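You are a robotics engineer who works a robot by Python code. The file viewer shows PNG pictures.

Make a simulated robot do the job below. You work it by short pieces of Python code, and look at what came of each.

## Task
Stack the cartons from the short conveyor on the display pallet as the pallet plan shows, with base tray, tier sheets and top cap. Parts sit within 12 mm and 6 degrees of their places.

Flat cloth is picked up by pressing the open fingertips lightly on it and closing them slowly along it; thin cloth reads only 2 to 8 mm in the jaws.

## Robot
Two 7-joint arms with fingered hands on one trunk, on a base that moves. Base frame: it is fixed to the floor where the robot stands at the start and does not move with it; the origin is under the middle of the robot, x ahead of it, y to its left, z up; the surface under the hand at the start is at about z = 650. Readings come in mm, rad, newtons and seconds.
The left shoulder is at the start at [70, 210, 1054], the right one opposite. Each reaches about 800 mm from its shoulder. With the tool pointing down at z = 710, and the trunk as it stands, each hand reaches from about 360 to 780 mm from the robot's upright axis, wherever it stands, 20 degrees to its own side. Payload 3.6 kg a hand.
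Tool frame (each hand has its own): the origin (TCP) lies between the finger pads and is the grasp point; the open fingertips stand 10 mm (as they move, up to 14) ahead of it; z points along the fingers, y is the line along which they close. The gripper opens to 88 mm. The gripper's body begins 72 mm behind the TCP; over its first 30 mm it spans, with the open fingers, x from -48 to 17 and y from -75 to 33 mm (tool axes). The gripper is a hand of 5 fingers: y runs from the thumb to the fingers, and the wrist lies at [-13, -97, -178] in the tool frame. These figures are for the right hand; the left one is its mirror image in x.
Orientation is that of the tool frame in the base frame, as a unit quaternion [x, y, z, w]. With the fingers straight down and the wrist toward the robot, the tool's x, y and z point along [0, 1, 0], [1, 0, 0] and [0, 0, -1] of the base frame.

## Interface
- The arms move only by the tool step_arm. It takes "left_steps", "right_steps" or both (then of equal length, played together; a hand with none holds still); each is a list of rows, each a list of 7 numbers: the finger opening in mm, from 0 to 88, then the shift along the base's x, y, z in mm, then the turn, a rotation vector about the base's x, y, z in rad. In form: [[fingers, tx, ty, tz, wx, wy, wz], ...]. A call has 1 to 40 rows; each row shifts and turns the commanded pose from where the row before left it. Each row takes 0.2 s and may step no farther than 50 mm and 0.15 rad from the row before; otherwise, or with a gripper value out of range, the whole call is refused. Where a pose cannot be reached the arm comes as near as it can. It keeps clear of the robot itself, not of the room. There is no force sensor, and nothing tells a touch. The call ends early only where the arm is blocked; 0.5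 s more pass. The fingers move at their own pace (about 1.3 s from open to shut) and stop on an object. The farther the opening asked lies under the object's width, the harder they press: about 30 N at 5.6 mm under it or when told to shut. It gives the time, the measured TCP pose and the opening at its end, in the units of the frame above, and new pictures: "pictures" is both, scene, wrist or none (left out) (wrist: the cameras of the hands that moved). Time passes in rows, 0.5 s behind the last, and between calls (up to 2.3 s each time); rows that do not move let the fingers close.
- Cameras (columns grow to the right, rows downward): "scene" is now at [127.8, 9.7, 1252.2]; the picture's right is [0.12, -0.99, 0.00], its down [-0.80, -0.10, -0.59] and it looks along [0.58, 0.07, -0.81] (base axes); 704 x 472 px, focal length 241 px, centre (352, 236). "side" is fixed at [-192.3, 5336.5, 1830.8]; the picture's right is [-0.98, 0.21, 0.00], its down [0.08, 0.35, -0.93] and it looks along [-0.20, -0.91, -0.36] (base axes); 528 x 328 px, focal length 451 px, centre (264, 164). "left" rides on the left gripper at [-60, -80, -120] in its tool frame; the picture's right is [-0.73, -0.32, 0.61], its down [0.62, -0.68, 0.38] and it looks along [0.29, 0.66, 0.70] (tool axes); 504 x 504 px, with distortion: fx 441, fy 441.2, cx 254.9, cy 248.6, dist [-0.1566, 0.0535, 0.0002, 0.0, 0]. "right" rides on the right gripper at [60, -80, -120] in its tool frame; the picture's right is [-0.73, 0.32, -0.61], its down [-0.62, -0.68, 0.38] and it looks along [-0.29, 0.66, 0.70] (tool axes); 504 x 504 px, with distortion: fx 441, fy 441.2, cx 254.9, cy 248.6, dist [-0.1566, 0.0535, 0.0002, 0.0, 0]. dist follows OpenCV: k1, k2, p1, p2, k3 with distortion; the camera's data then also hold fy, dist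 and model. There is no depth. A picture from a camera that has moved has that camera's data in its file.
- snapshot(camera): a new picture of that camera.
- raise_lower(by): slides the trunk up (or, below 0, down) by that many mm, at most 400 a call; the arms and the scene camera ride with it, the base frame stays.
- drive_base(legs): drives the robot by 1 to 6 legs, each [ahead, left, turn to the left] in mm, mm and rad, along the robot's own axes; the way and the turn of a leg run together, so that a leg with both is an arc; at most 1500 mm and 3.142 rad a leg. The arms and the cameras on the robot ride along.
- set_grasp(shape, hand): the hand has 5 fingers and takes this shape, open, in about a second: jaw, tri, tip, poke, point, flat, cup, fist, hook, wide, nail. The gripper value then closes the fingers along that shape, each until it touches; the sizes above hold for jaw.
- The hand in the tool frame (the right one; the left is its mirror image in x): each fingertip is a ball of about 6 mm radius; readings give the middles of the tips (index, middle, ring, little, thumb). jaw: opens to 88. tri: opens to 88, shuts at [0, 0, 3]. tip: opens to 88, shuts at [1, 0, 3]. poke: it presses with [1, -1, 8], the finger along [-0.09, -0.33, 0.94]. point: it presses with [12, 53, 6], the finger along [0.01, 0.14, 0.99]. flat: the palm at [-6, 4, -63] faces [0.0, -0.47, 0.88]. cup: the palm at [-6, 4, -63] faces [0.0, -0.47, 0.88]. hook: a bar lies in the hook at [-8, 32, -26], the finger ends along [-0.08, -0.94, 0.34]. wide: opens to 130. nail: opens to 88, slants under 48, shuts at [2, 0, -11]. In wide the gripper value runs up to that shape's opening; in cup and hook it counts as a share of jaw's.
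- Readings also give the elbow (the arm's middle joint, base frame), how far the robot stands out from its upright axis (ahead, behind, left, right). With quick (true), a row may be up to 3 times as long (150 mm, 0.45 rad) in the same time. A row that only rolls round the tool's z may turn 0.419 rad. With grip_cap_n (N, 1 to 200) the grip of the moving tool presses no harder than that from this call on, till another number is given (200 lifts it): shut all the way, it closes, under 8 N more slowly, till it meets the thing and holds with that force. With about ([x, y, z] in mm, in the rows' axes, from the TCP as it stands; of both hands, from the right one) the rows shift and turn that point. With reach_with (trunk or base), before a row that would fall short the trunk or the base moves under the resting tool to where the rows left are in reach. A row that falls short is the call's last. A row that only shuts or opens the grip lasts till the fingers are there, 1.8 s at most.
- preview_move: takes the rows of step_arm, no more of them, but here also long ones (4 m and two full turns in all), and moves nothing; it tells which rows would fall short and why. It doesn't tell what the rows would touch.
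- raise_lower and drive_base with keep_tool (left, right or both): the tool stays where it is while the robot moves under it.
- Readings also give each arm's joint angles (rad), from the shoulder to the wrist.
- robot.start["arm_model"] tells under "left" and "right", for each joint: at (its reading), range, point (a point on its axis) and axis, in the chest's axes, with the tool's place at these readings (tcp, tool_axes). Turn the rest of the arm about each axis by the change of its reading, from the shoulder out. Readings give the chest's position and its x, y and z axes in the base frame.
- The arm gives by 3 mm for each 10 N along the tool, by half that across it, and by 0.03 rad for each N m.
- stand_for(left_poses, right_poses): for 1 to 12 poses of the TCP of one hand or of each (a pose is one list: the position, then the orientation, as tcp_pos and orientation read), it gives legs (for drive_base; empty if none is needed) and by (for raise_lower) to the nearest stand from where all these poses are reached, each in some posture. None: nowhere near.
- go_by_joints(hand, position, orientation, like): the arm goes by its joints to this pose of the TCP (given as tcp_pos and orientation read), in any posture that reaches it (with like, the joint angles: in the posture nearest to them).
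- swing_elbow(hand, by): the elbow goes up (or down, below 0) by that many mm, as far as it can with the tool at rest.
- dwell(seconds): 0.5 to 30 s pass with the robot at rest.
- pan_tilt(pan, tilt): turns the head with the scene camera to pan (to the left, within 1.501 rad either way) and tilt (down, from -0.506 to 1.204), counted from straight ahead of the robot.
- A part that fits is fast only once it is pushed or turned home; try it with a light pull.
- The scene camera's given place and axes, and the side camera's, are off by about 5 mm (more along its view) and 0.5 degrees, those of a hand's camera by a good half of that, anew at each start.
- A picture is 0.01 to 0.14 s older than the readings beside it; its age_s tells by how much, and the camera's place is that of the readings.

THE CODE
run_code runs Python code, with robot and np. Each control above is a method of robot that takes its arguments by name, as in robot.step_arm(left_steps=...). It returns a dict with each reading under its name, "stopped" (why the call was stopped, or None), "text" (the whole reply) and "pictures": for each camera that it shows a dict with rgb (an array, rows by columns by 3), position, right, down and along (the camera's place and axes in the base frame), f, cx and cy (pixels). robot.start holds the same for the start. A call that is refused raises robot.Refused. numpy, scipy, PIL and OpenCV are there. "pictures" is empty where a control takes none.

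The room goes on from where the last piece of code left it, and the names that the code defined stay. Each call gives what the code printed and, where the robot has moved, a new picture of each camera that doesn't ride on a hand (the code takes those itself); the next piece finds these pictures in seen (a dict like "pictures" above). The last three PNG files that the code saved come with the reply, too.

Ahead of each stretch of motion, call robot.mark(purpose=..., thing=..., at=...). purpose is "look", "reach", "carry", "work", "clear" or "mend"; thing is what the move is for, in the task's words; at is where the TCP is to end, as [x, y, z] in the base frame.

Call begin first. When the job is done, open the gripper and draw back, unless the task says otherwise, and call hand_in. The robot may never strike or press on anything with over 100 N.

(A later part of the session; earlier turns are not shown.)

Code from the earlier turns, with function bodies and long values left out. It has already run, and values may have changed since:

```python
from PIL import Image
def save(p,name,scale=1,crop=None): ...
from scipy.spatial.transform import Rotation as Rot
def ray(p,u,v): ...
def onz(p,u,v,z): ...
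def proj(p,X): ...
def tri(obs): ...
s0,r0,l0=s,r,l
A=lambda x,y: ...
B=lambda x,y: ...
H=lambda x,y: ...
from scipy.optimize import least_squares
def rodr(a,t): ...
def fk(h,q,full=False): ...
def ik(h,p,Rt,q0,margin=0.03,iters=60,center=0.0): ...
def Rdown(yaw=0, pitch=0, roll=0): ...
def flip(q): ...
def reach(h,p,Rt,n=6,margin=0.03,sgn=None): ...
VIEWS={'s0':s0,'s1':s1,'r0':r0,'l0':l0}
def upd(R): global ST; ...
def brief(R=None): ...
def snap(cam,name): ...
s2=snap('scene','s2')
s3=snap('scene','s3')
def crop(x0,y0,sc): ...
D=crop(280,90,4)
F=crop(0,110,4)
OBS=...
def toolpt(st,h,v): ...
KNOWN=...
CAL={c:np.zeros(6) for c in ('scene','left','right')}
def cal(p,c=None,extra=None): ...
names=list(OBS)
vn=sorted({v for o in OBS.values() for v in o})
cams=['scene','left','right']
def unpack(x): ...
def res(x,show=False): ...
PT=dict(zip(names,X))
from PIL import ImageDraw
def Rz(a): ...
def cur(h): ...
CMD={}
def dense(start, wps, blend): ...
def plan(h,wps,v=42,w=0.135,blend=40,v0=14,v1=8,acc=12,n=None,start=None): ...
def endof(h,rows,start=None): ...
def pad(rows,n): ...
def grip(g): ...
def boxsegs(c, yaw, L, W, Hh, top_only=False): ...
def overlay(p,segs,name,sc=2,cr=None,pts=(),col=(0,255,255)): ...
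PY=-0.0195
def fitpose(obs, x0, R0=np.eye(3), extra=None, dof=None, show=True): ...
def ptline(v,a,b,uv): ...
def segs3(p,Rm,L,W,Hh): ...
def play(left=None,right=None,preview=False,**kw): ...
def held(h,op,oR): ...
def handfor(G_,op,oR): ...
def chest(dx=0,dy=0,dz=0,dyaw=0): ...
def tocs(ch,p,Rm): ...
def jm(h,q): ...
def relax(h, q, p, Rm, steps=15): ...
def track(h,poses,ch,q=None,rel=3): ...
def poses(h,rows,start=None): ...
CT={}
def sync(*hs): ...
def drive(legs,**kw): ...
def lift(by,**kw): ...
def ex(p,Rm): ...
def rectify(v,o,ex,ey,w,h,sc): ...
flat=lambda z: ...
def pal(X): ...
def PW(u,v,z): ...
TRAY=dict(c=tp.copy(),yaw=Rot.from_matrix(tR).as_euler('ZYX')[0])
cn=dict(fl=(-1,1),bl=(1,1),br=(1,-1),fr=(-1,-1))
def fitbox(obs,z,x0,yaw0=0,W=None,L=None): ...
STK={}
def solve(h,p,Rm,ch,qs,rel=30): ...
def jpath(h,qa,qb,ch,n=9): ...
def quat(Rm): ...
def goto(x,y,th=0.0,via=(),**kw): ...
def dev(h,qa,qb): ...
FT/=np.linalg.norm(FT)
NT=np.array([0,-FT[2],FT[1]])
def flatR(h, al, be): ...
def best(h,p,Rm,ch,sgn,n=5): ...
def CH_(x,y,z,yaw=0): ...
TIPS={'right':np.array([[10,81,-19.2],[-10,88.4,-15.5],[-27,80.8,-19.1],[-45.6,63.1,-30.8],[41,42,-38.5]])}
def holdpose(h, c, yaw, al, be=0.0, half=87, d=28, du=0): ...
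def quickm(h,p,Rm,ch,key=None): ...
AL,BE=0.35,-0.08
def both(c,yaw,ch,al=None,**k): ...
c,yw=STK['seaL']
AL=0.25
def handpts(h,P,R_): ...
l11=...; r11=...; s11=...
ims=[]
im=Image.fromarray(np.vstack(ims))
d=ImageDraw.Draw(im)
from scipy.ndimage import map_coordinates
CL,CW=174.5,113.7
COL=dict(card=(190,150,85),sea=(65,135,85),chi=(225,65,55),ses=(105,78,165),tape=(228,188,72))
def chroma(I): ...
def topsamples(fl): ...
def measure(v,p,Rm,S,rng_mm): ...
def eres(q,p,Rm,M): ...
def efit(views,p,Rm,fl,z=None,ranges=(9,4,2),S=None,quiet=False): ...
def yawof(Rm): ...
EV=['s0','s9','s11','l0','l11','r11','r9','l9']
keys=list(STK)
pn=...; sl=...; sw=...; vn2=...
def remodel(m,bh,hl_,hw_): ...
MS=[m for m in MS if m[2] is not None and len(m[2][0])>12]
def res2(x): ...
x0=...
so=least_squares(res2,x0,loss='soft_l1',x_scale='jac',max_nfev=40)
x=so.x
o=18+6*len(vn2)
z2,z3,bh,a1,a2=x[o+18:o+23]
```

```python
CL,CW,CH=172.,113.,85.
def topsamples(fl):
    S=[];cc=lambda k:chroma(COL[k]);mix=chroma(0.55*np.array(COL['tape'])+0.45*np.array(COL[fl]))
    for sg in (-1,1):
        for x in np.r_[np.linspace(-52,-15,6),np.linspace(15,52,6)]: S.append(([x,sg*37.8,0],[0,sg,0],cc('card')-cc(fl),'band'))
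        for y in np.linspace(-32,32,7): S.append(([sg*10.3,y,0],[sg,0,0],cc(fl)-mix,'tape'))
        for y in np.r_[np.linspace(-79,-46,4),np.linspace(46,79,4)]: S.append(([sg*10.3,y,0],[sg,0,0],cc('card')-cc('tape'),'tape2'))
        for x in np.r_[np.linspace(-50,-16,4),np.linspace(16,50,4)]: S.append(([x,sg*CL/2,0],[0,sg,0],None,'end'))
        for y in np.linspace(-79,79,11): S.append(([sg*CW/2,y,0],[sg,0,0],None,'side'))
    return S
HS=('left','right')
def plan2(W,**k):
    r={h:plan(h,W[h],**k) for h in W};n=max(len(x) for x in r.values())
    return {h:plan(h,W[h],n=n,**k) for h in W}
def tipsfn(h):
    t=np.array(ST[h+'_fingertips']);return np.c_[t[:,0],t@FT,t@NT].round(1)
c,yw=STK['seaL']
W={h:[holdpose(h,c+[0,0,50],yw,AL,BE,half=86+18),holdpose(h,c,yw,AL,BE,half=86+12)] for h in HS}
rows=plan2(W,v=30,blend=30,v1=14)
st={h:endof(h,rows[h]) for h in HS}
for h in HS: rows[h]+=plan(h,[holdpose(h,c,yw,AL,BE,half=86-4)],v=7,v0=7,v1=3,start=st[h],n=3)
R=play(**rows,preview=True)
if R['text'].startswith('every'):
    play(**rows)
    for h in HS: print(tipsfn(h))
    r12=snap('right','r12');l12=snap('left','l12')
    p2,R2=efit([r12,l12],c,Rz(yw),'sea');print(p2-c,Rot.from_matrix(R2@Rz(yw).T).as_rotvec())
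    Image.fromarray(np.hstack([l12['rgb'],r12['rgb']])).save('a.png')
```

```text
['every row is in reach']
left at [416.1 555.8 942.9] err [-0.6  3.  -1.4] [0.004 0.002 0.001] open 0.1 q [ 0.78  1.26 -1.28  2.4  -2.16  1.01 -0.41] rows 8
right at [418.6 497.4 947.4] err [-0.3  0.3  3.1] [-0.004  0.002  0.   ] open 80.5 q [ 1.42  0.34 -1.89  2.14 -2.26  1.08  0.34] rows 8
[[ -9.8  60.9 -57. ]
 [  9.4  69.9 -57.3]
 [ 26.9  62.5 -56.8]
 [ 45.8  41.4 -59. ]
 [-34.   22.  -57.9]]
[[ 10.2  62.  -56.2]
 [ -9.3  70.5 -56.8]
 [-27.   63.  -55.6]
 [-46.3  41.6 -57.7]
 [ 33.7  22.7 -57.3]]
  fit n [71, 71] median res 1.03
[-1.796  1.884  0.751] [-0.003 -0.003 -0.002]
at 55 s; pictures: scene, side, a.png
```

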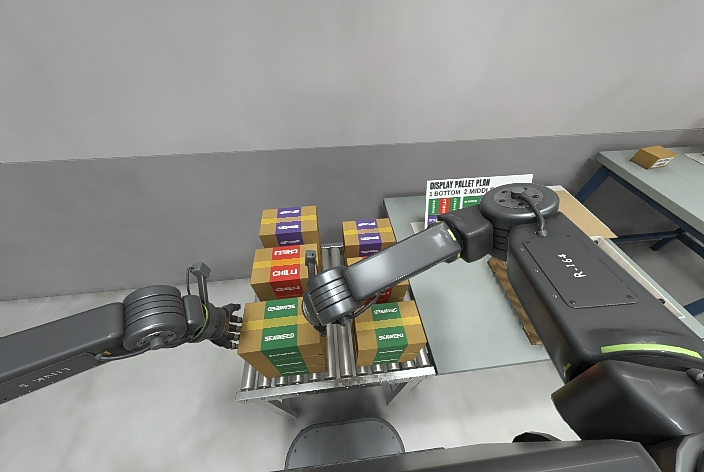

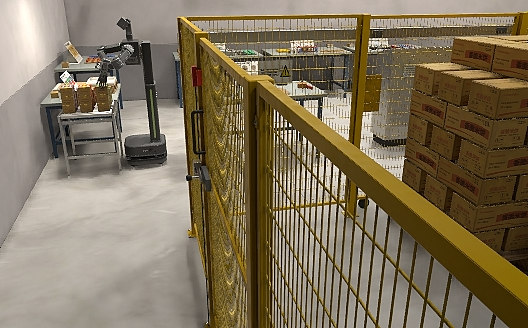

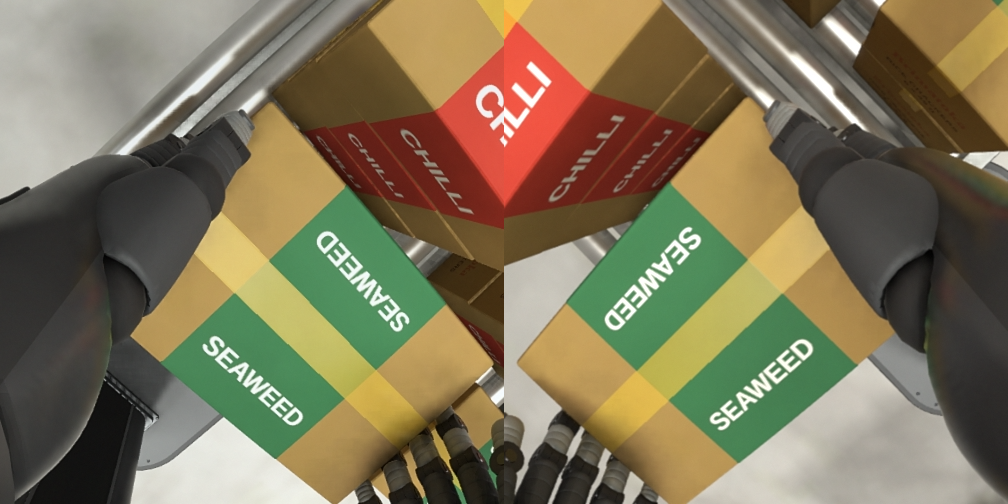

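```python
def camtcp(v):
    h=v['cam'];M=np.array([v['right'],v['down'],v['along']]).T
    Rm=Rot.from_matrix(M@CT[h][1].T).as_matrix();return v['position']-Rm@CT[h][0],Rm
for v in (l12,r12): print(v['cam'],(camtcp(v)[0]-CMD[v['cam']]['p']).round(1))
def hold(p,Rm):
    global HOLD
    HOLD={h:(Rm.T@(CMD[h]['p']-p),Rm.T@CMD[h]['R']) for h in HS}
def carry(wps,start,v=32,w=0.11,blend=50,v0=8,v1=6,acc=8,hold_=None):
    # wps, start: (centre of top, R) of the carton; hands ride rigidly
    Hd=hold_ or HOLD
    rr=plan('x',[tuple(x) for x in wps],v=v,w=w,blend=blend,v0=v0,v1=v1,acc=acc,start=dict(p=np.array(start[0],float),R=start[1],g=88))
    cp=poses('x',rr,dict(p=np.array(start[0],float),R=start[1],g=88));out={}
    for h in HS:
        p,Rm=np.array(start[0])+start[1]@Hd[h][0],start[1]@Hd[h][1];rows=[]
        for cp_,cR in cp:
            p2,R2=cp_+cR@Hd[h][0],cR@Hd[h][1];rows.append([88,*map(float,p2-p),*map(float,Rot.from_matrix(R2@Rm.T).as_rotvec())]);p,Rm=p2,R2
        out[h]=rows
    return out
def cat(*parts): return {h:sum([p[h] for p in parts],[]) for h in HS}
def shift(dl,dr,n=1): return {'left':[[88,*map(float,np.array(dl)/n),0,0,0]]*n,'right':[[88,*map(float,np.array(dr)/n),0,0,0]]*n}
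ey=Rz(yw)@[0,1,0]
robot.mark(purpose="carry",thing="seaweed carton",at=list(holdpose('right',PW(58,-118,828),PY-np.pi/2,AL,BE)[0]))
play(**cat(shift(-2*ey,2*ey),shift([0,0,5],[0,0,5]),shift([0,0,30],[0,0,30],3)))
for h in HS: print(tipsfn(h))
r13=snap('right','r13');l13=snap('left','l13')
for v in (l13,r13): print(v['cam'],(camtcp(v)[0]-CMD[v['cam']]['p']).round(1))
p3,R3=efit([r13,l13],p2+[0,0,35],R2,'sea');print(p3-p2,Rot.from_matrix(R3@Rz(yw).T).as_rotvec())
Image.fromarray(np.hstack([l13['rgb'],r13['rgb']])).save('a.png')
```

```text
left [-1.9  0.4 -1. ]
right [-1.9 -0.6  0.9]
left at [417.7 554.8 978. ] err [ 0.9  4.  -1.3] [0.006 0.002 0.001] open 0.1 q [ 0.88  1.28 -1.25  2.46 -2.07  1.08 -0.4 ] rows 5
right at [418.1 498.3 979.6] err [-0.7 -0.8  0.3] [-0.01   0.002  0.002] open 80.5 q [ 1.48  0.34 -1.83  2.18 -2.17  1.13  0.33] rows 5
[[ -9.9  62.4 -58. ]
 [  8.9  70.7 -58.3]
 [ 27.   62.4 -59.5]
 [ 45.   41.1 -59.7]
 [-34.   22.  -57.9]]
[[  9.7  60.2 -57.5]
 [-10.1  71.5 -55.2]
 [-27.4  63.3 -56.5]
 [-46.   40.7 -56.2]
 [ 33.7  22.7 -57.3]]
left [-0.6  2.   1.2]
right [-1.5 -1.5  0.3]
  fit n [70, 71] median res 0.86
[ 1.226  0.511 32.198] [ 0.019  0.068 -0.004]
at 57 s; pictures: scene, side, a.png
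```

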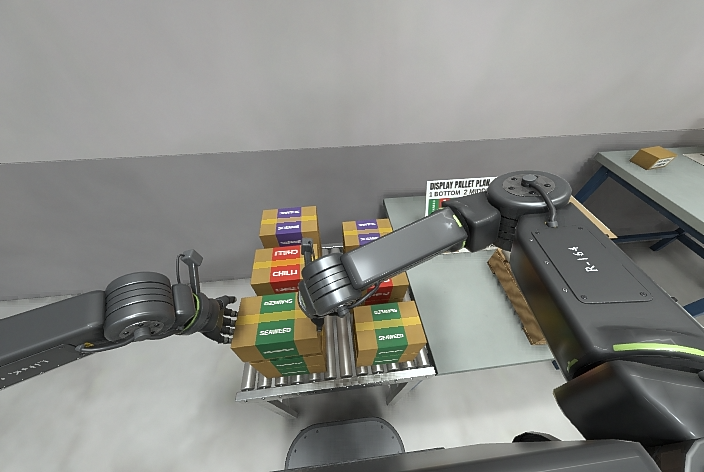

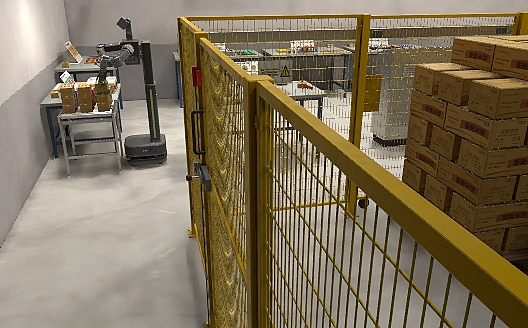

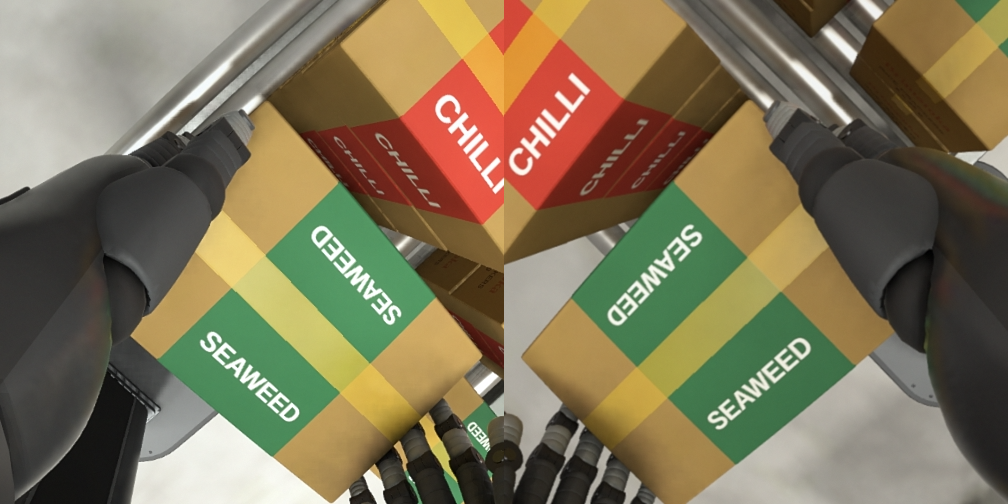

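```python
play(**cat(shift(-3*ey+[0,0,6],3*ey+[0,0,6]),shift([10,0,45],[10,0,45],3)))
for h in HS: print(tipsfn(h))
r14=snap('right','r14');l14=snap('left','l14')
for v in (l14,r14): print(v['cam'],(camtcp(v)[0]-CMD[v['cam']]['p']).round(1))
p4,R4=efit([r14,l14],p3+[10,0,51],R3,'sea');print(p4-p3,Rot.from_matrix(R4@Rz(yw).T).as_rotvec())
for h in HS: print(h,np.array([R4.T@(toolpt(ST,h,t)-p4) for t in ST[h+'_fingertips']]).round(1))
Image.fromarray(np.hstack([l14['rgb'],r14['rgb']])).save('a.png')
```

```text
left at [ 426.7  553.3 1029. ] err [-0.2  5.5 -1.3] [0.014 0.003 0.004] open 0.1 q [ 0.98  1.27 -1.17  2.48 -1.9   1.19 -0.4 ] rows 4
right at [ 428.   499.9 1030.9] err [-0.7 -2.2  0.6] [-0.018  0.     0.   ] open 0.2 q [ 1.57  0.35 -1.75  2.18 -2.01  1.16  0.29] rows 4
[[-10.4  61.8 -56.6]
 [  8.4  70.5 -56.6]
 [ 27.1  62.  -56.8]
 [ 46.4  41.7 -57.8]
 [-34.   22.  -57.9]]
[[ 10.4  61.4 -59. ]
 [ -9.1  72.  -59.1]
 [-27.9  63.  -58.2]
 [-45.8  42.1 -60.4]
 [ 33.7  22.7 -57.3]]
left [-1.3  2.  -0.5]
right [-3.1 -3.8 -2.1]
  fit n [70, 70] median res 1.12
[ 8.742 -3.535 47.903] [ 0.024  0.08  -0.007]
left [[ 22.2  91.5 -10.4]
 [  7.1  91.9 -24.6]
 [-13.3  91.2 -22.6]
 [-38.1  90.4  -9.5]
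 [ 31.8  90.3  34.9]]
right [[ 22.4 -88.6  -2.7]
 [  7.3 -90.3 -18.9]
 [-13.3 -88.8 -16.6]
 [-37.  -88.7  -2.5]
 [ 32.1 -81.8  41. ]]
at 58 s; pictures: scene, side, a.png
```

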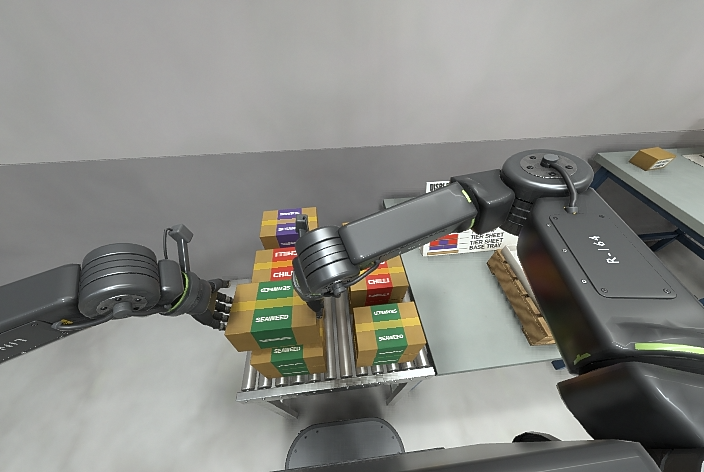

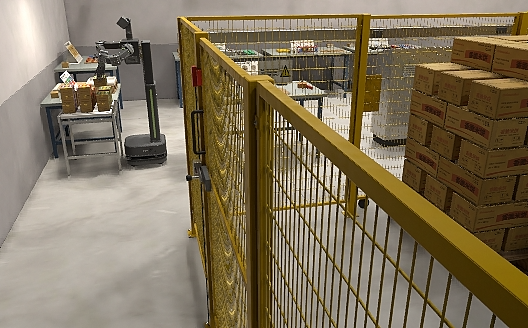

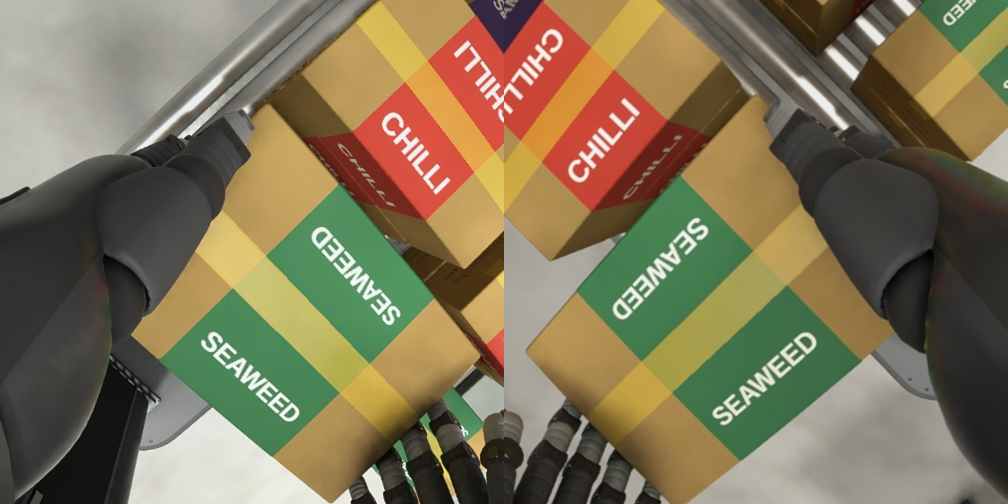

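```python
save(s11,'a.png',5,(220,330,480,472))
print('base',[ (onz(cal(s11),*uv,300)-[52.4,399.1,0]).round() for uv in [(345,418),(380,418),(397,427),(403,450),(300,428),(287,450),(286,468)]])
print('r11',[ (onz(cal(r11),*H(*uv),300)-[52.4,399.1,0]).round() for uv in [(700,700),(790,800),(870,823)]],[ (onz(cal(l11),*H(*uv),300)-[52.4,399.1,0]).round() for uv in [(480,822),(400,895),(330,930)]])
print('conv legs',onz(cal(s0),*A(1200,1098),0).round(),onz(cal(s0),*A(1183,1097),0).round(),onz(cal(s0),*A(820,1058),0).round(),onz(cal(s3),*F(848,1228),0).round())
print('table leg',[onz(cal(s2),*D(*u),0).round() for u in [(167,1155),(200,1152),(862,1056),(885,1053)]],onz(cal(s3),*F(960,1175),0).round())
```

```text
base [array([223.,  -0., 300.]), array([ 210., -133.,  300.]), array([ 178., -192.,  300.]), array([ 113., -199.,  300.]), array([208., 168., 300.]), array([151., 211., 300.]), array([105., 211., 300.])]
r11 [array([ 74., 206., 300.]), array([-78., 210., 300.]), array([-158.,  163.,  300.])] [array([  92., -188.,  300.]), array([ -38., -195.,  300.]), array([-128., -173.,  300.])]
conv legs [332. 169.   0.] [331. 189.   0.] [323. 629.   0.] [347. 158.   0.]
table leg [array([383.,  90.,   0.]), array([383.,  52.,   0.]), array([ 403., -752.,    0.]), array([ 403., -782.,    0.])] [381.  52.   0.]
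at 58 s; pictures: a.png
```

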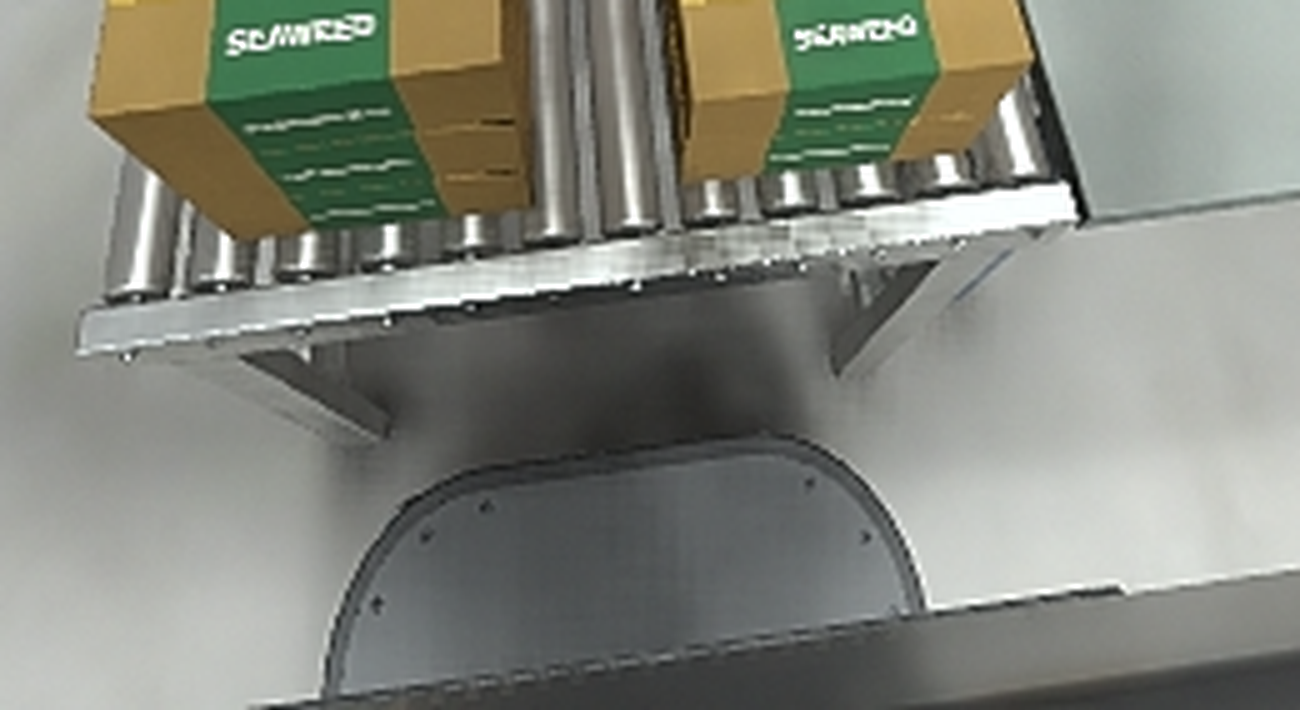

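```python
LEGS=np.array([[330,158],[330,190],[322,625],[322,660],[382,52],[382,90],[403,-750],[403,-785],[450,52],[520,52],[470,-750]],float)
def legs_for(stands,b=None):
    bx,by,bt=b or ST['robot x, y, heading'];legs=[];cl=1e9
    for X,Y,T in stands:
        th=T-bt;sc=np.sinc(th/2/np.pi);d=(Rz(-(bt+T)/2)@[X-bx,Y-by,0])/sc
        legs.append([float(d[0]),float(d[1]),float(th)])
        for s_ in np.linspace(0,1,30):
            o=np.array([bx,by,0])+Rz(bt+th*s_/2)@d*s_*np.sinc(th*s_/2/np.pi)
            L=np.abs((np.c_[LEGS,np.zeros(len(LEGS))]-o)@Rz(bt+th*s_))[:,:2]
            cl=min(cl,(np.linalg.norm(np.maximum(L-[115,100],0),axis=1)-110).min())
        bx,by,bt=X,Y,T
    return legs,cl
def drive(legs,holding=False,**kw):
    b0=np.array(ST['robot x, y, heading']);c0=np.array(ST['chest position'])
    R=upd(robot.drive_base(legs=legs,**kw));b1=np.array(R['robot x, y, heading'])
    if holding:
        Rr=Rz(b1[2]-b0[2])
        for h in HS: CMD[h]['p']=Rr@(CMD[h]['p']-[*b0[:2],0])+[*b1[:2],0];CMD[h]['R']=Rr@CMD[h]['R']
    else: sync()
    print('base',R['robot x, y, heading'],'t',R['time'])
    if R['stopped']: raise RuntimeError(R['text'])
    return lambda p,Rm:(Rz(b1[2]-b0[2])@(np.array(p)-[*b0[:2],0])+[*b1[:2],0],Rz(b1[2]-b0[2])@Rm)
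def go(*stands,**kw):
    legs,cl=legs_for(stands);print('clearance',round(cl))
    assert cl>25
    return drive(legs,**kw)
hold(p4,R4)
tgt=PW(58,-118,828)
for stand in ((110,-277,-0.7),(110,-300,-0.6),(110,-350,-0.5)):
    ch=CH_(*stand[:2],1247,stand[2])
    print(stand,legs_for([(45,-60,0),stand])[1],[round(quickm(h,tgt+[0,0,dz]+Rz(PY-np.pi/2)@HOLD[h][0],Rz(PY-np.pi/2)@HOLD[h][1],ch)[0],2) for h in HS for dz in (0,70)])
T_=go((45,-60,0),(110,-290,-0.65),holding=True)
cp,cR=T_(p4,R4)
r15=snap('right','r15');l15=snap('left','l15');s15=snap('scene','s15')
cp2,cR2=efit([r15,l15],cp,cR,'sea');print(cp2,cp2-cp,Rot.from_matrix(cR.T@cR2).as_rotvec())
for h in HS: print(h,np.array([cR2.T@(toolpt(ST,h,t)-cp2) for t in ST[h+'_fingertips']]).round(1)[:4].tolist())
tsg=segs3(TRAY['c'],Rz(TRAY['yaw']),370.5,311.5,40)
overlay(r15,tsg,'r.png');overlay(l15,tsg,'l.png');overlay(s15,tsg,'a.png',4,(160,170,480,400))
```

```text
(110, -277, -0.7) 52.74291788677948 [np.float64(0.27), np.float64(0.25), np.float64(0.26), np.float64(0.27)]
(110, -300, -0.6) 52.74291788677948 [np.float64(0.25), np.float64(0.24), np.float64(0.27), np.float64(0.29)]
(110, -350, -0.5) 52.74291788677948 [np.float64(0.25), np.float64(0.25), np.float64(0.25), np.float64(0.27)]
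clearance 53
base [106.4, -287.8, -0.658] t 77.3
  fit n [56, 58] median res 1.57
[ 477.521 -426.717  974.679] [ -1.862  -1.765 -12.028] [0.002 0.346 0.004]
left [[19.2, 90.8, 8.5], [9.8, 91.7, -11.1], [-10.0, 90.9, -15.1], [-37.8, 90.4, -11.3]]
right [[15.7, -89.0, 17.2], [7.6, -90.8, -2.8], [-11.3, -90.6, -7.4], [-39.7, -88.6, -2.9]]
at 78 s; pictures: scene, side, r.png, l.png, a.png
```

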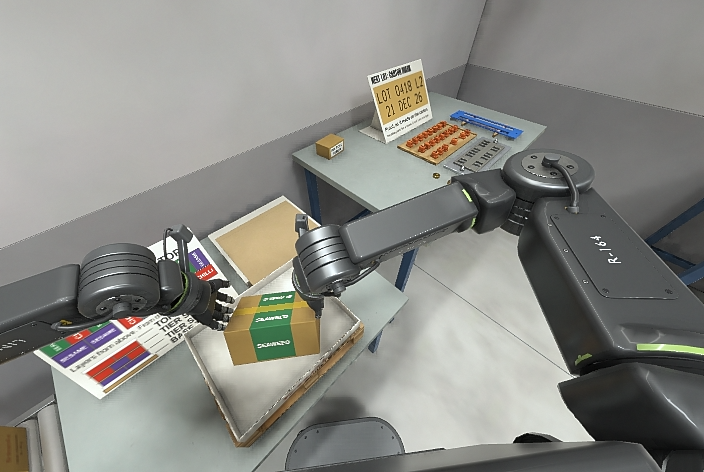

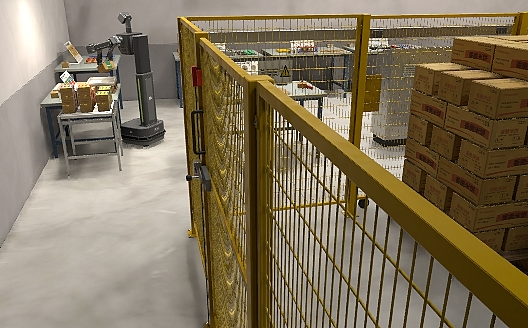

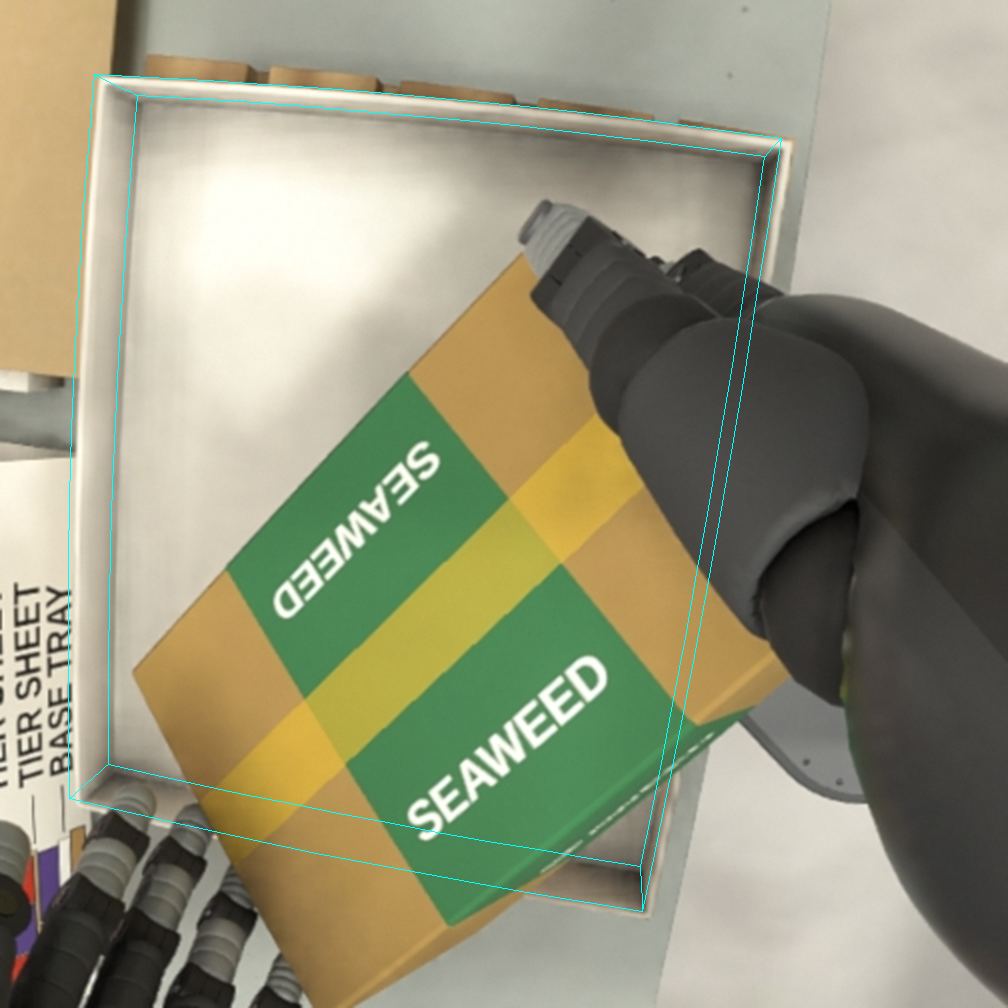

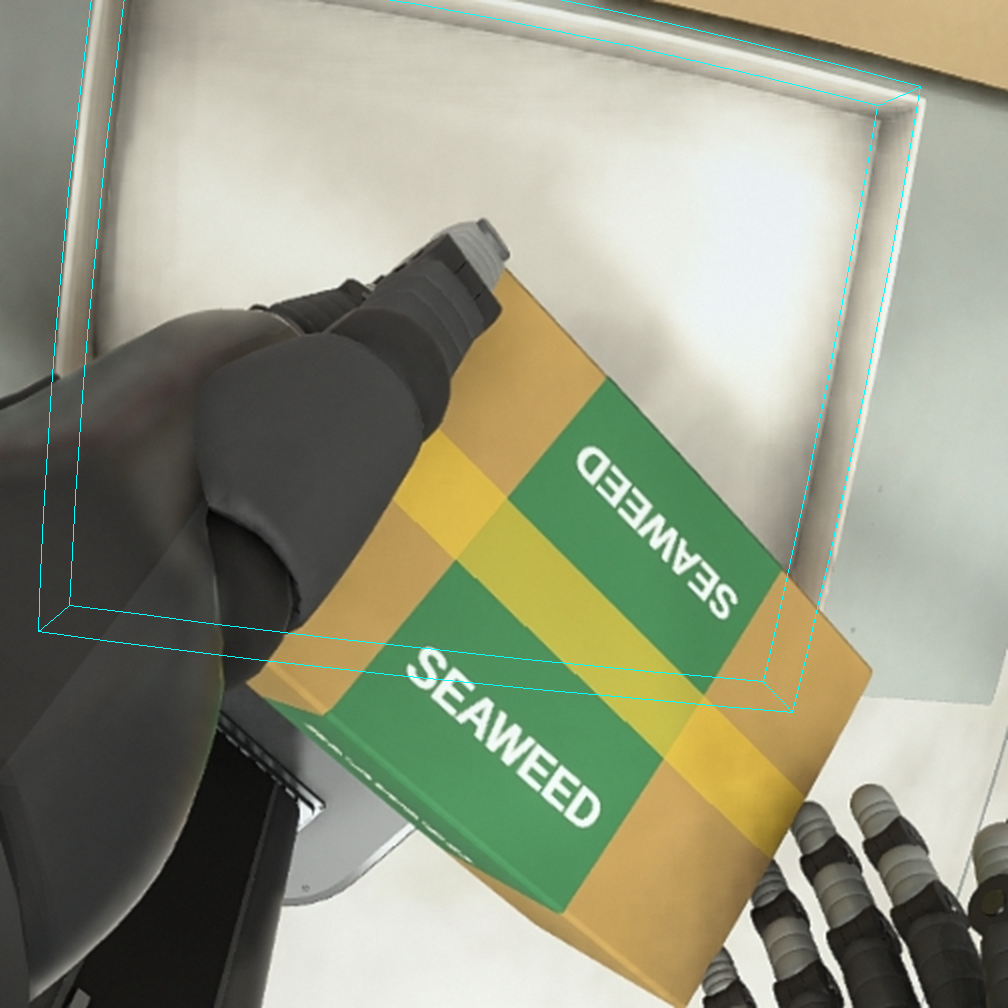

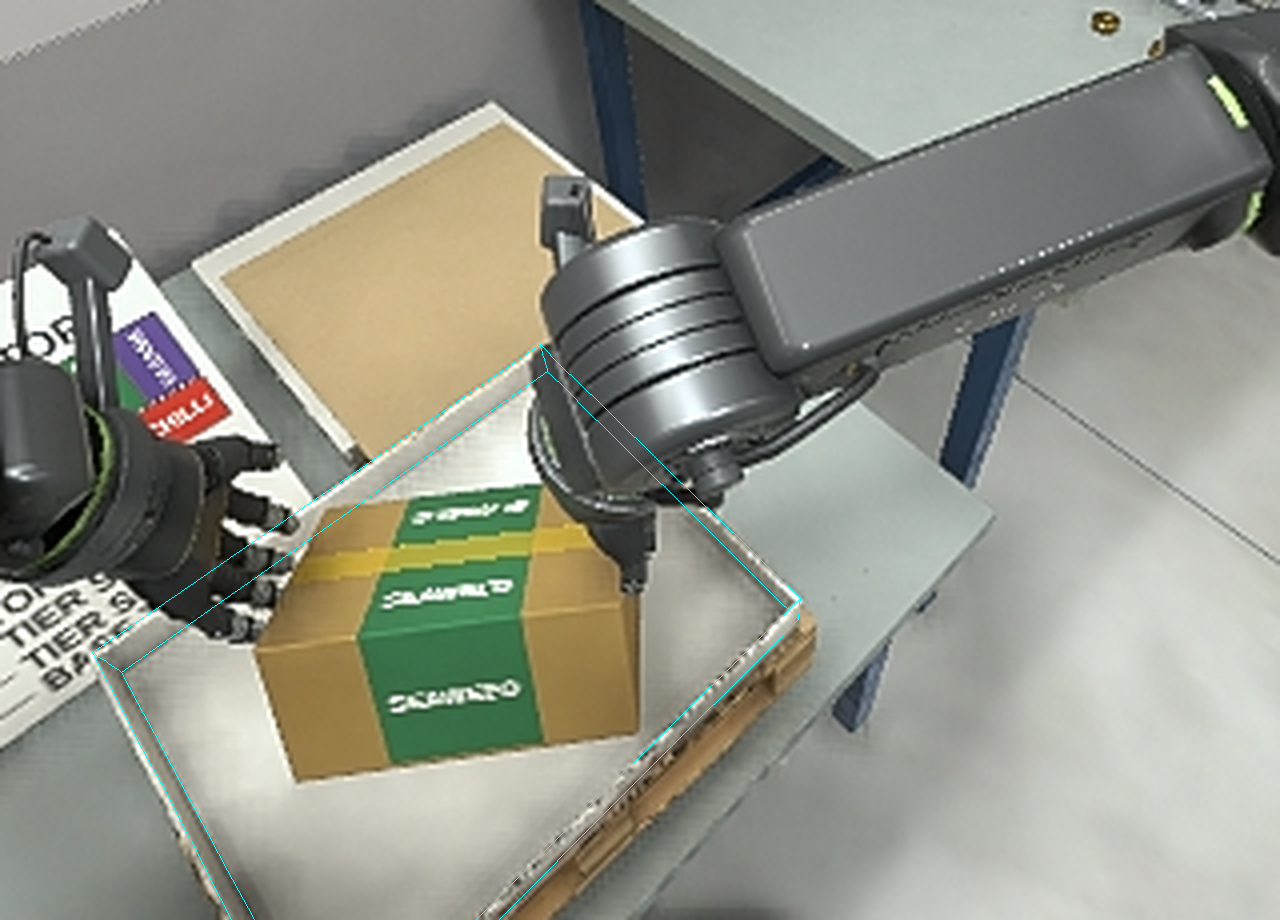

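```python
hold(cp2,cR2)
mid=np.array([548,-425,827.])
rows=carry([(mid+[-8,0,62],Rz(-0.75)),(mid,Rz(-0.8))],(cp2,cR2),v=34,w=0.13,v0=16,v1=8,acc=12,blend=40)
tr=[track(h,poses(h,rows[h]),chest())[:2] for h in HS];print(tr,len(rows['left']),max(np.linalg.norm(r[1:4]) for h in HS for r in rows[h]))
if max(t[0] for t in tr)<2:
    robot.mark(purpose="mend",thing="seaweed carton",at=list(endof('right',rows['right'])['p']))
    play(**rows)
    r16=snap('right','r16');l16=snap('left','l16')
    cp3,cR3=efit([r16,l16],mid,Rz(-0.8),'sea');print(cp3,Rot.from_matrix(cR3).as_euler('ZYX'))
    for h in HS: print(h,np.array([cR3.T@(toolpt(ST,h,t)-cp3) for t in ST[h+'_fingertips']]).round(1)[:4].tolist())
    Image.fromarray(np.hstack([l16['rgb'],r16['rgb']])).save('a.png')
```

```text
[(np.float64(0.0), np.float64(0.05)), (np.float64(0.0), np.float64(0.18))] 8 29.652045767194345
left at [ 550.4 -384.8  876.9] err [-1.1  3.4  0.6] [ 0.018 -0.021 -0.002] open 0.1 q [ 0.57  1.27 -1.35  2.07 -2.67  0.39 -0.56] rows 8
right at [ 508.3 -422.3  886.7] err [-10.1  -2.5   9. ] [-0.07   0.033  0.001] open 80.7 q [ 1.28 -0.05 -2.11  1.8  -2.74  1.38  0.66] rows 8
  fit n [16, 16] median res 0.71
[ 545.78  -429.656  835.751] [-0.885  0.158  0.039]
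left [[6.8, 96.5, 0.3], [1.2, 96.3, -20.3], [-18.1, 92.2, -29.0], [-43.5, 87.0, -24.7]]
right [[15.3, -84.2, 27.3], [11.6, -88.4, 7.2], [-0.0, -80.1, 9.0], [-36.8, -92.5, -3.9]]
at 80 s; pictures: scene, side, a.png
```

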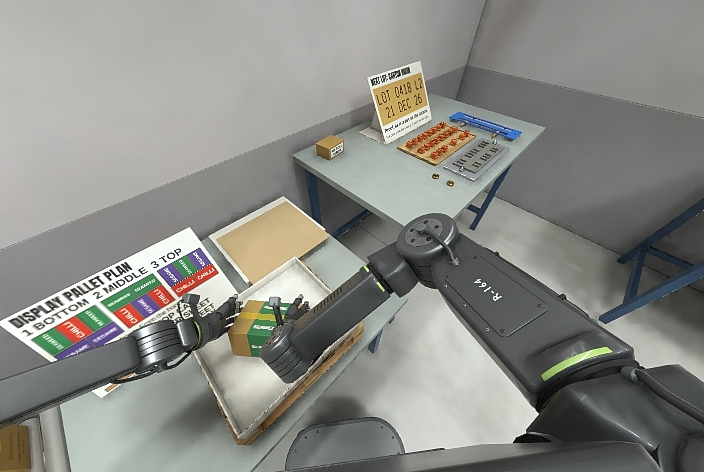

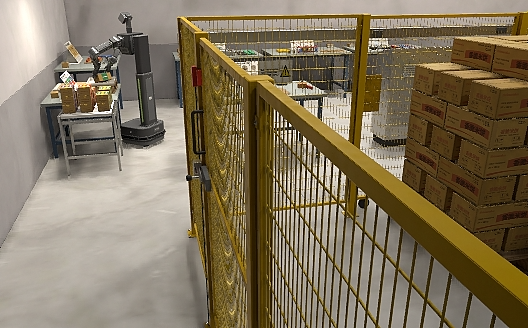

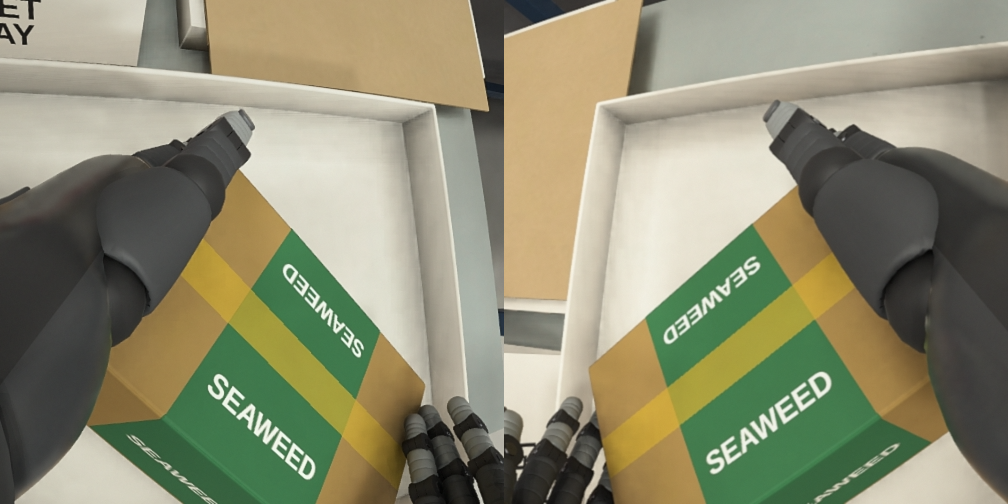

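```python
Lh=lambda x,y:(x-0.5,y-0.5)
Rh=lambda x,y:(x-504.5,y-0.5)
obs=[(l16,[56.5,37.8,0],Lh(292,229)),(l16,[56.5,-37.8,0],Lh(380,334)),(l16,[-56.5,37.8,0],Lh(165,416)),(l16,[56.5,-86,0],Lh(426,384)),
     (r16,[56.5,-37.8,0],Rh(753,223)),(r16,[56.5,37.8,0],Rh(646,316)),(r16,[56.5,86,0],Rh(589,367)),(r16,[-56.5,-37.8,0],Rh(880,414))]
cp3,cR3=fitpose(obs,mid,Rz(-0.8))
cp3,cR3=efit([r16,l16],cp3,cR3,'sea',ranges=(4,2));print(cp3,Rot.from_matrix(cR3).as_euler('ZYX'))
print([(cp3+cR3@[sx*56.5,sy*86,-85]).round(1) for sx,sy in cn.values()])
for h in HS: print(h,np.array([cR3.T@(toolpt(ST,h,t)-cp3) for t in ST[h+'_fingertips']]).round(1)[:4].tolist())
overlay(l16,segs3(cp3,cR3,CL,CW,CH)+tsg,'l.png');overlay(r16,segs3(cp3,cR3,CL,CW,CH)+tsg,'r.png')
```

```text
res [-1.   2.5 -1.  -1.6 -0.9 11.  -0.2  4.  -0.7 -1.5  0.6 -1.9 -1.7 -0.7 -2.1 -0.4]
  fit n [65, 64] median res 0.82
[ 527.337 -410.165  847.848] [-0.851  0.369 -0.002]
[array([ 536.8, -290.9,  788.8]), array([ 606.3, -370.1,  748. ]), array([ 477.1, -483.6,  748.4]), array([ 407.6, -404.4,  789.1])]
left [[38.2, 97.1, 5.2], [37.0, 98.1, -16.1], [19.9, 95.1, -28.8], [-5.9, 90.5, -30.3]]
right [[36.6, -84.9, 23.8], [37.1, -87.9, 3.2], [25.6, -79.4, 2.9], [-7.9, -89.9, -18.0]]
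at 80 s; pictures: l.png, r.png
```

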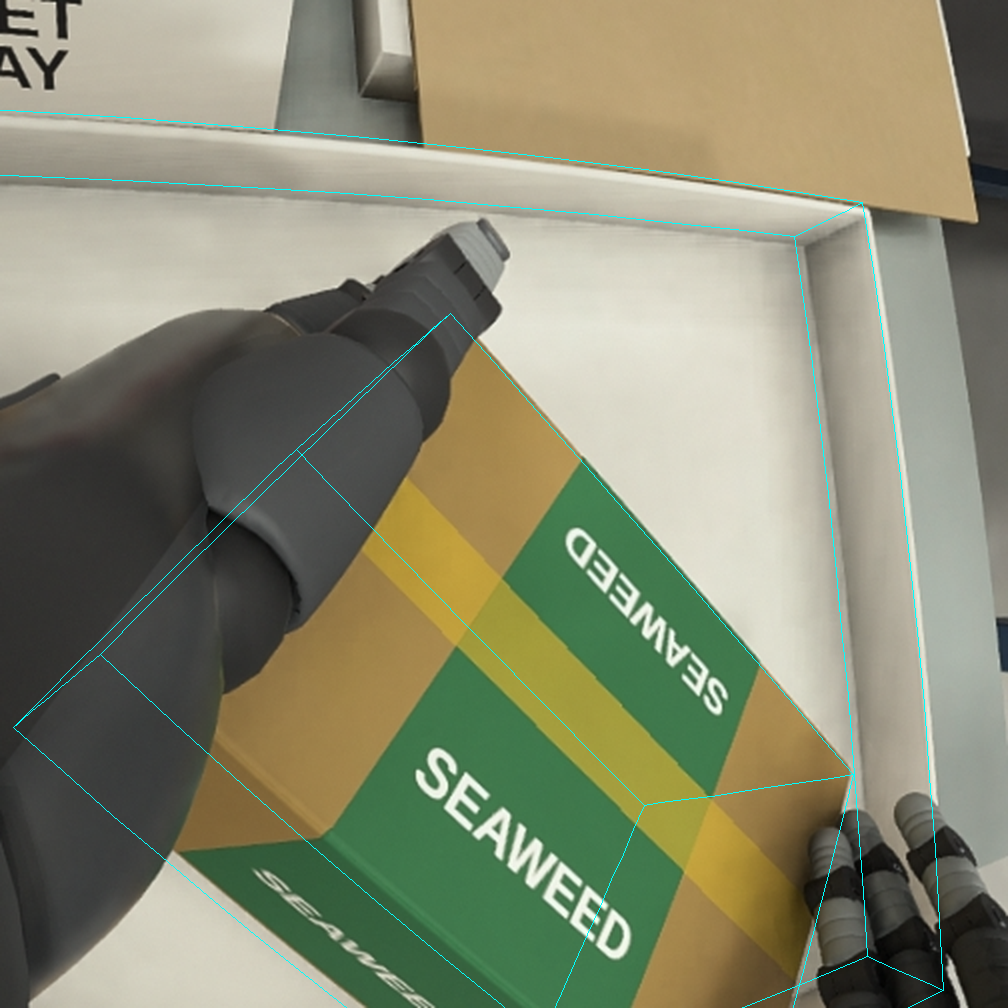

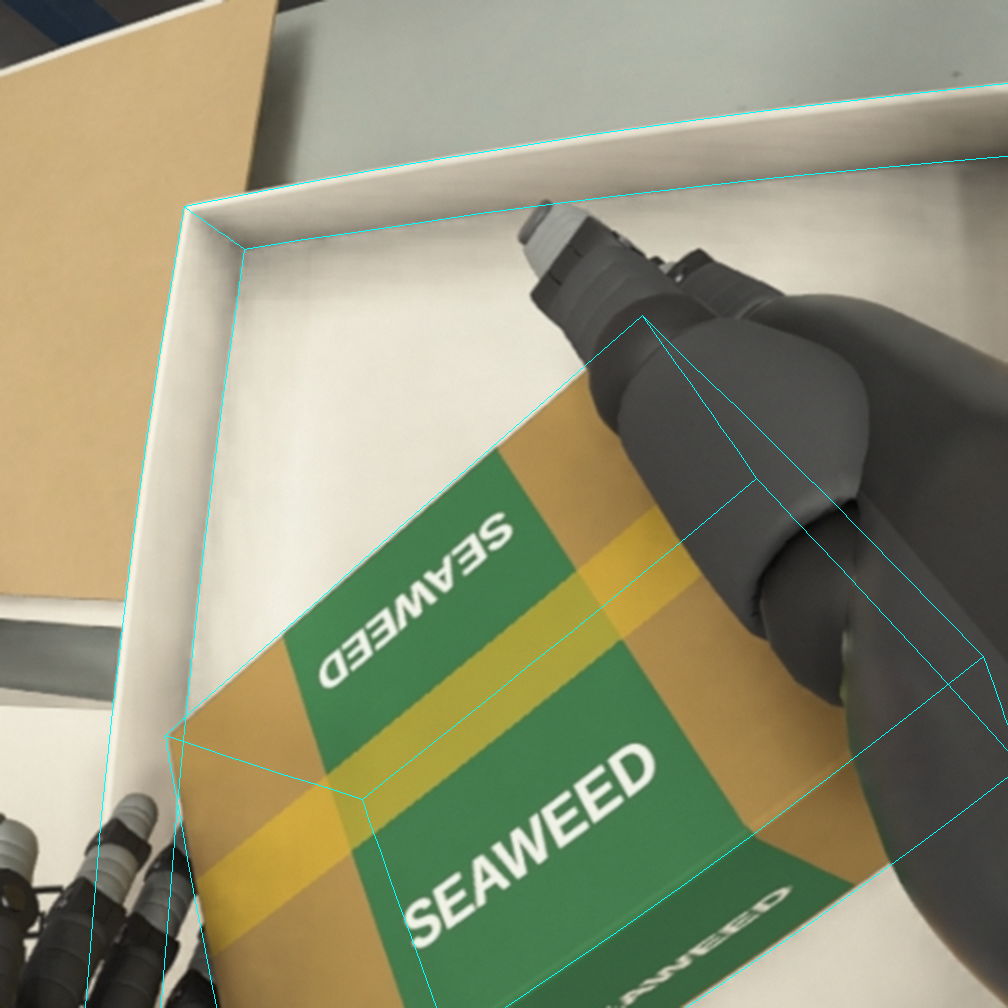

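```python
y3=-0.851
flatc=np.array([504.5,-384.4,831.]);ey=Rz(y3)@[0,1,0];exx=Rz(y3)@[1,0,0]
AL,BE=0.3,0.02
a=cat(shift(2*ey,-3*ey+[0,0,8]),shift(7*ey-4*exx,-7*ey-4*exx+[0,0,2],2),shift(12*ey,-12*ey,1))
st={h:endof(h,a[h]) for h in HS}
W={h:[holdpose(h,flatc,y3,AL,BE,half=86+17,d=35)] for h in HS}
n=max(len(plan(h,W[h],start=st[h],v=25)) for h in HS)
b={h:plan(h,W[h],start=st[h],v=25,n=n) for h in HS}
rows=cat(a,b)
print([track(h,poses(h,rows[h]),chest())[:2] for h in HS],n)
for h in HS: print(h,[ (Rz(-y3)@(p+Rm@TIPS[h][:4].T.mean(1)-flatc)).round().tolist() for p,Rm in poses(h,rows[h])])
play(**rows)
r17=snap('right','r17');l17=snap('left','l17');s17=snap('scene','s17')
cp,cR=efit([r17,l17],flatc,Rz(y3),'sea',ranges=(14,7,4,2));print(cp,Rot.from_matrix(cR).as_euler('ZYX'))
overlay(l17,segs3(cp,cR,CL,CW,CH)+tsg,'l.png');overlay(r17,segs3(cp,cR,CL,CW,CH)+tsg,'r.png')
```

```text
[(np.float64(0.0), np.float64(0.3)), (np.float64(0.0), np.float64(0.15))] 5
left [[51.0, 94.0, -10.0], [49.0, 98.0, -10.0], [47.0, 101.0, -10.0], [47.0, 113.0, -10.0], [39.0, 112.0, -13.0], [24.0, 111.0, -18.0], [9.0, 111.0, -22.0], [-3.0, 110.0, -25.0], [-7.0, 110.0, -26.0]]
right [[58.0, -77.0, 3.0], [56.0, -80.0, 4.0], [54.0, -84.0, 5.0], [54.0, -96.0, 5.0], [45.0, -98.0, -1.0], [29.0, -102.0, -10.0], [12.0, -105.0, -18.0], [-2.0, -108.0, -24.0], [-7.0, -110.0, -26.0]]
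left at [ 538.3 -345.1  866.3] err [-2.5 -3.1 -1.2] [0.    0.002 0.001] open 0.1 q [ 0.98  1.33 -1.72  1.99 -1.65  0.53 -1.31] rows 9
right at [ 454.6 -416.4  870. ] err [-3.2 -1.6  2.5] [-0.    -0.003 -0.002] open 80.7 q [ 1.21  0.21 -2.05  1.99 -2.71  1.08  0.75] rows 9
  fit n [32, 25] median res 0.52
[ 506.869 -376.261  832.427] [-0.804 -0.002 -0.001]
at 82 s; pictures: scene, side, l.png, r.png
```

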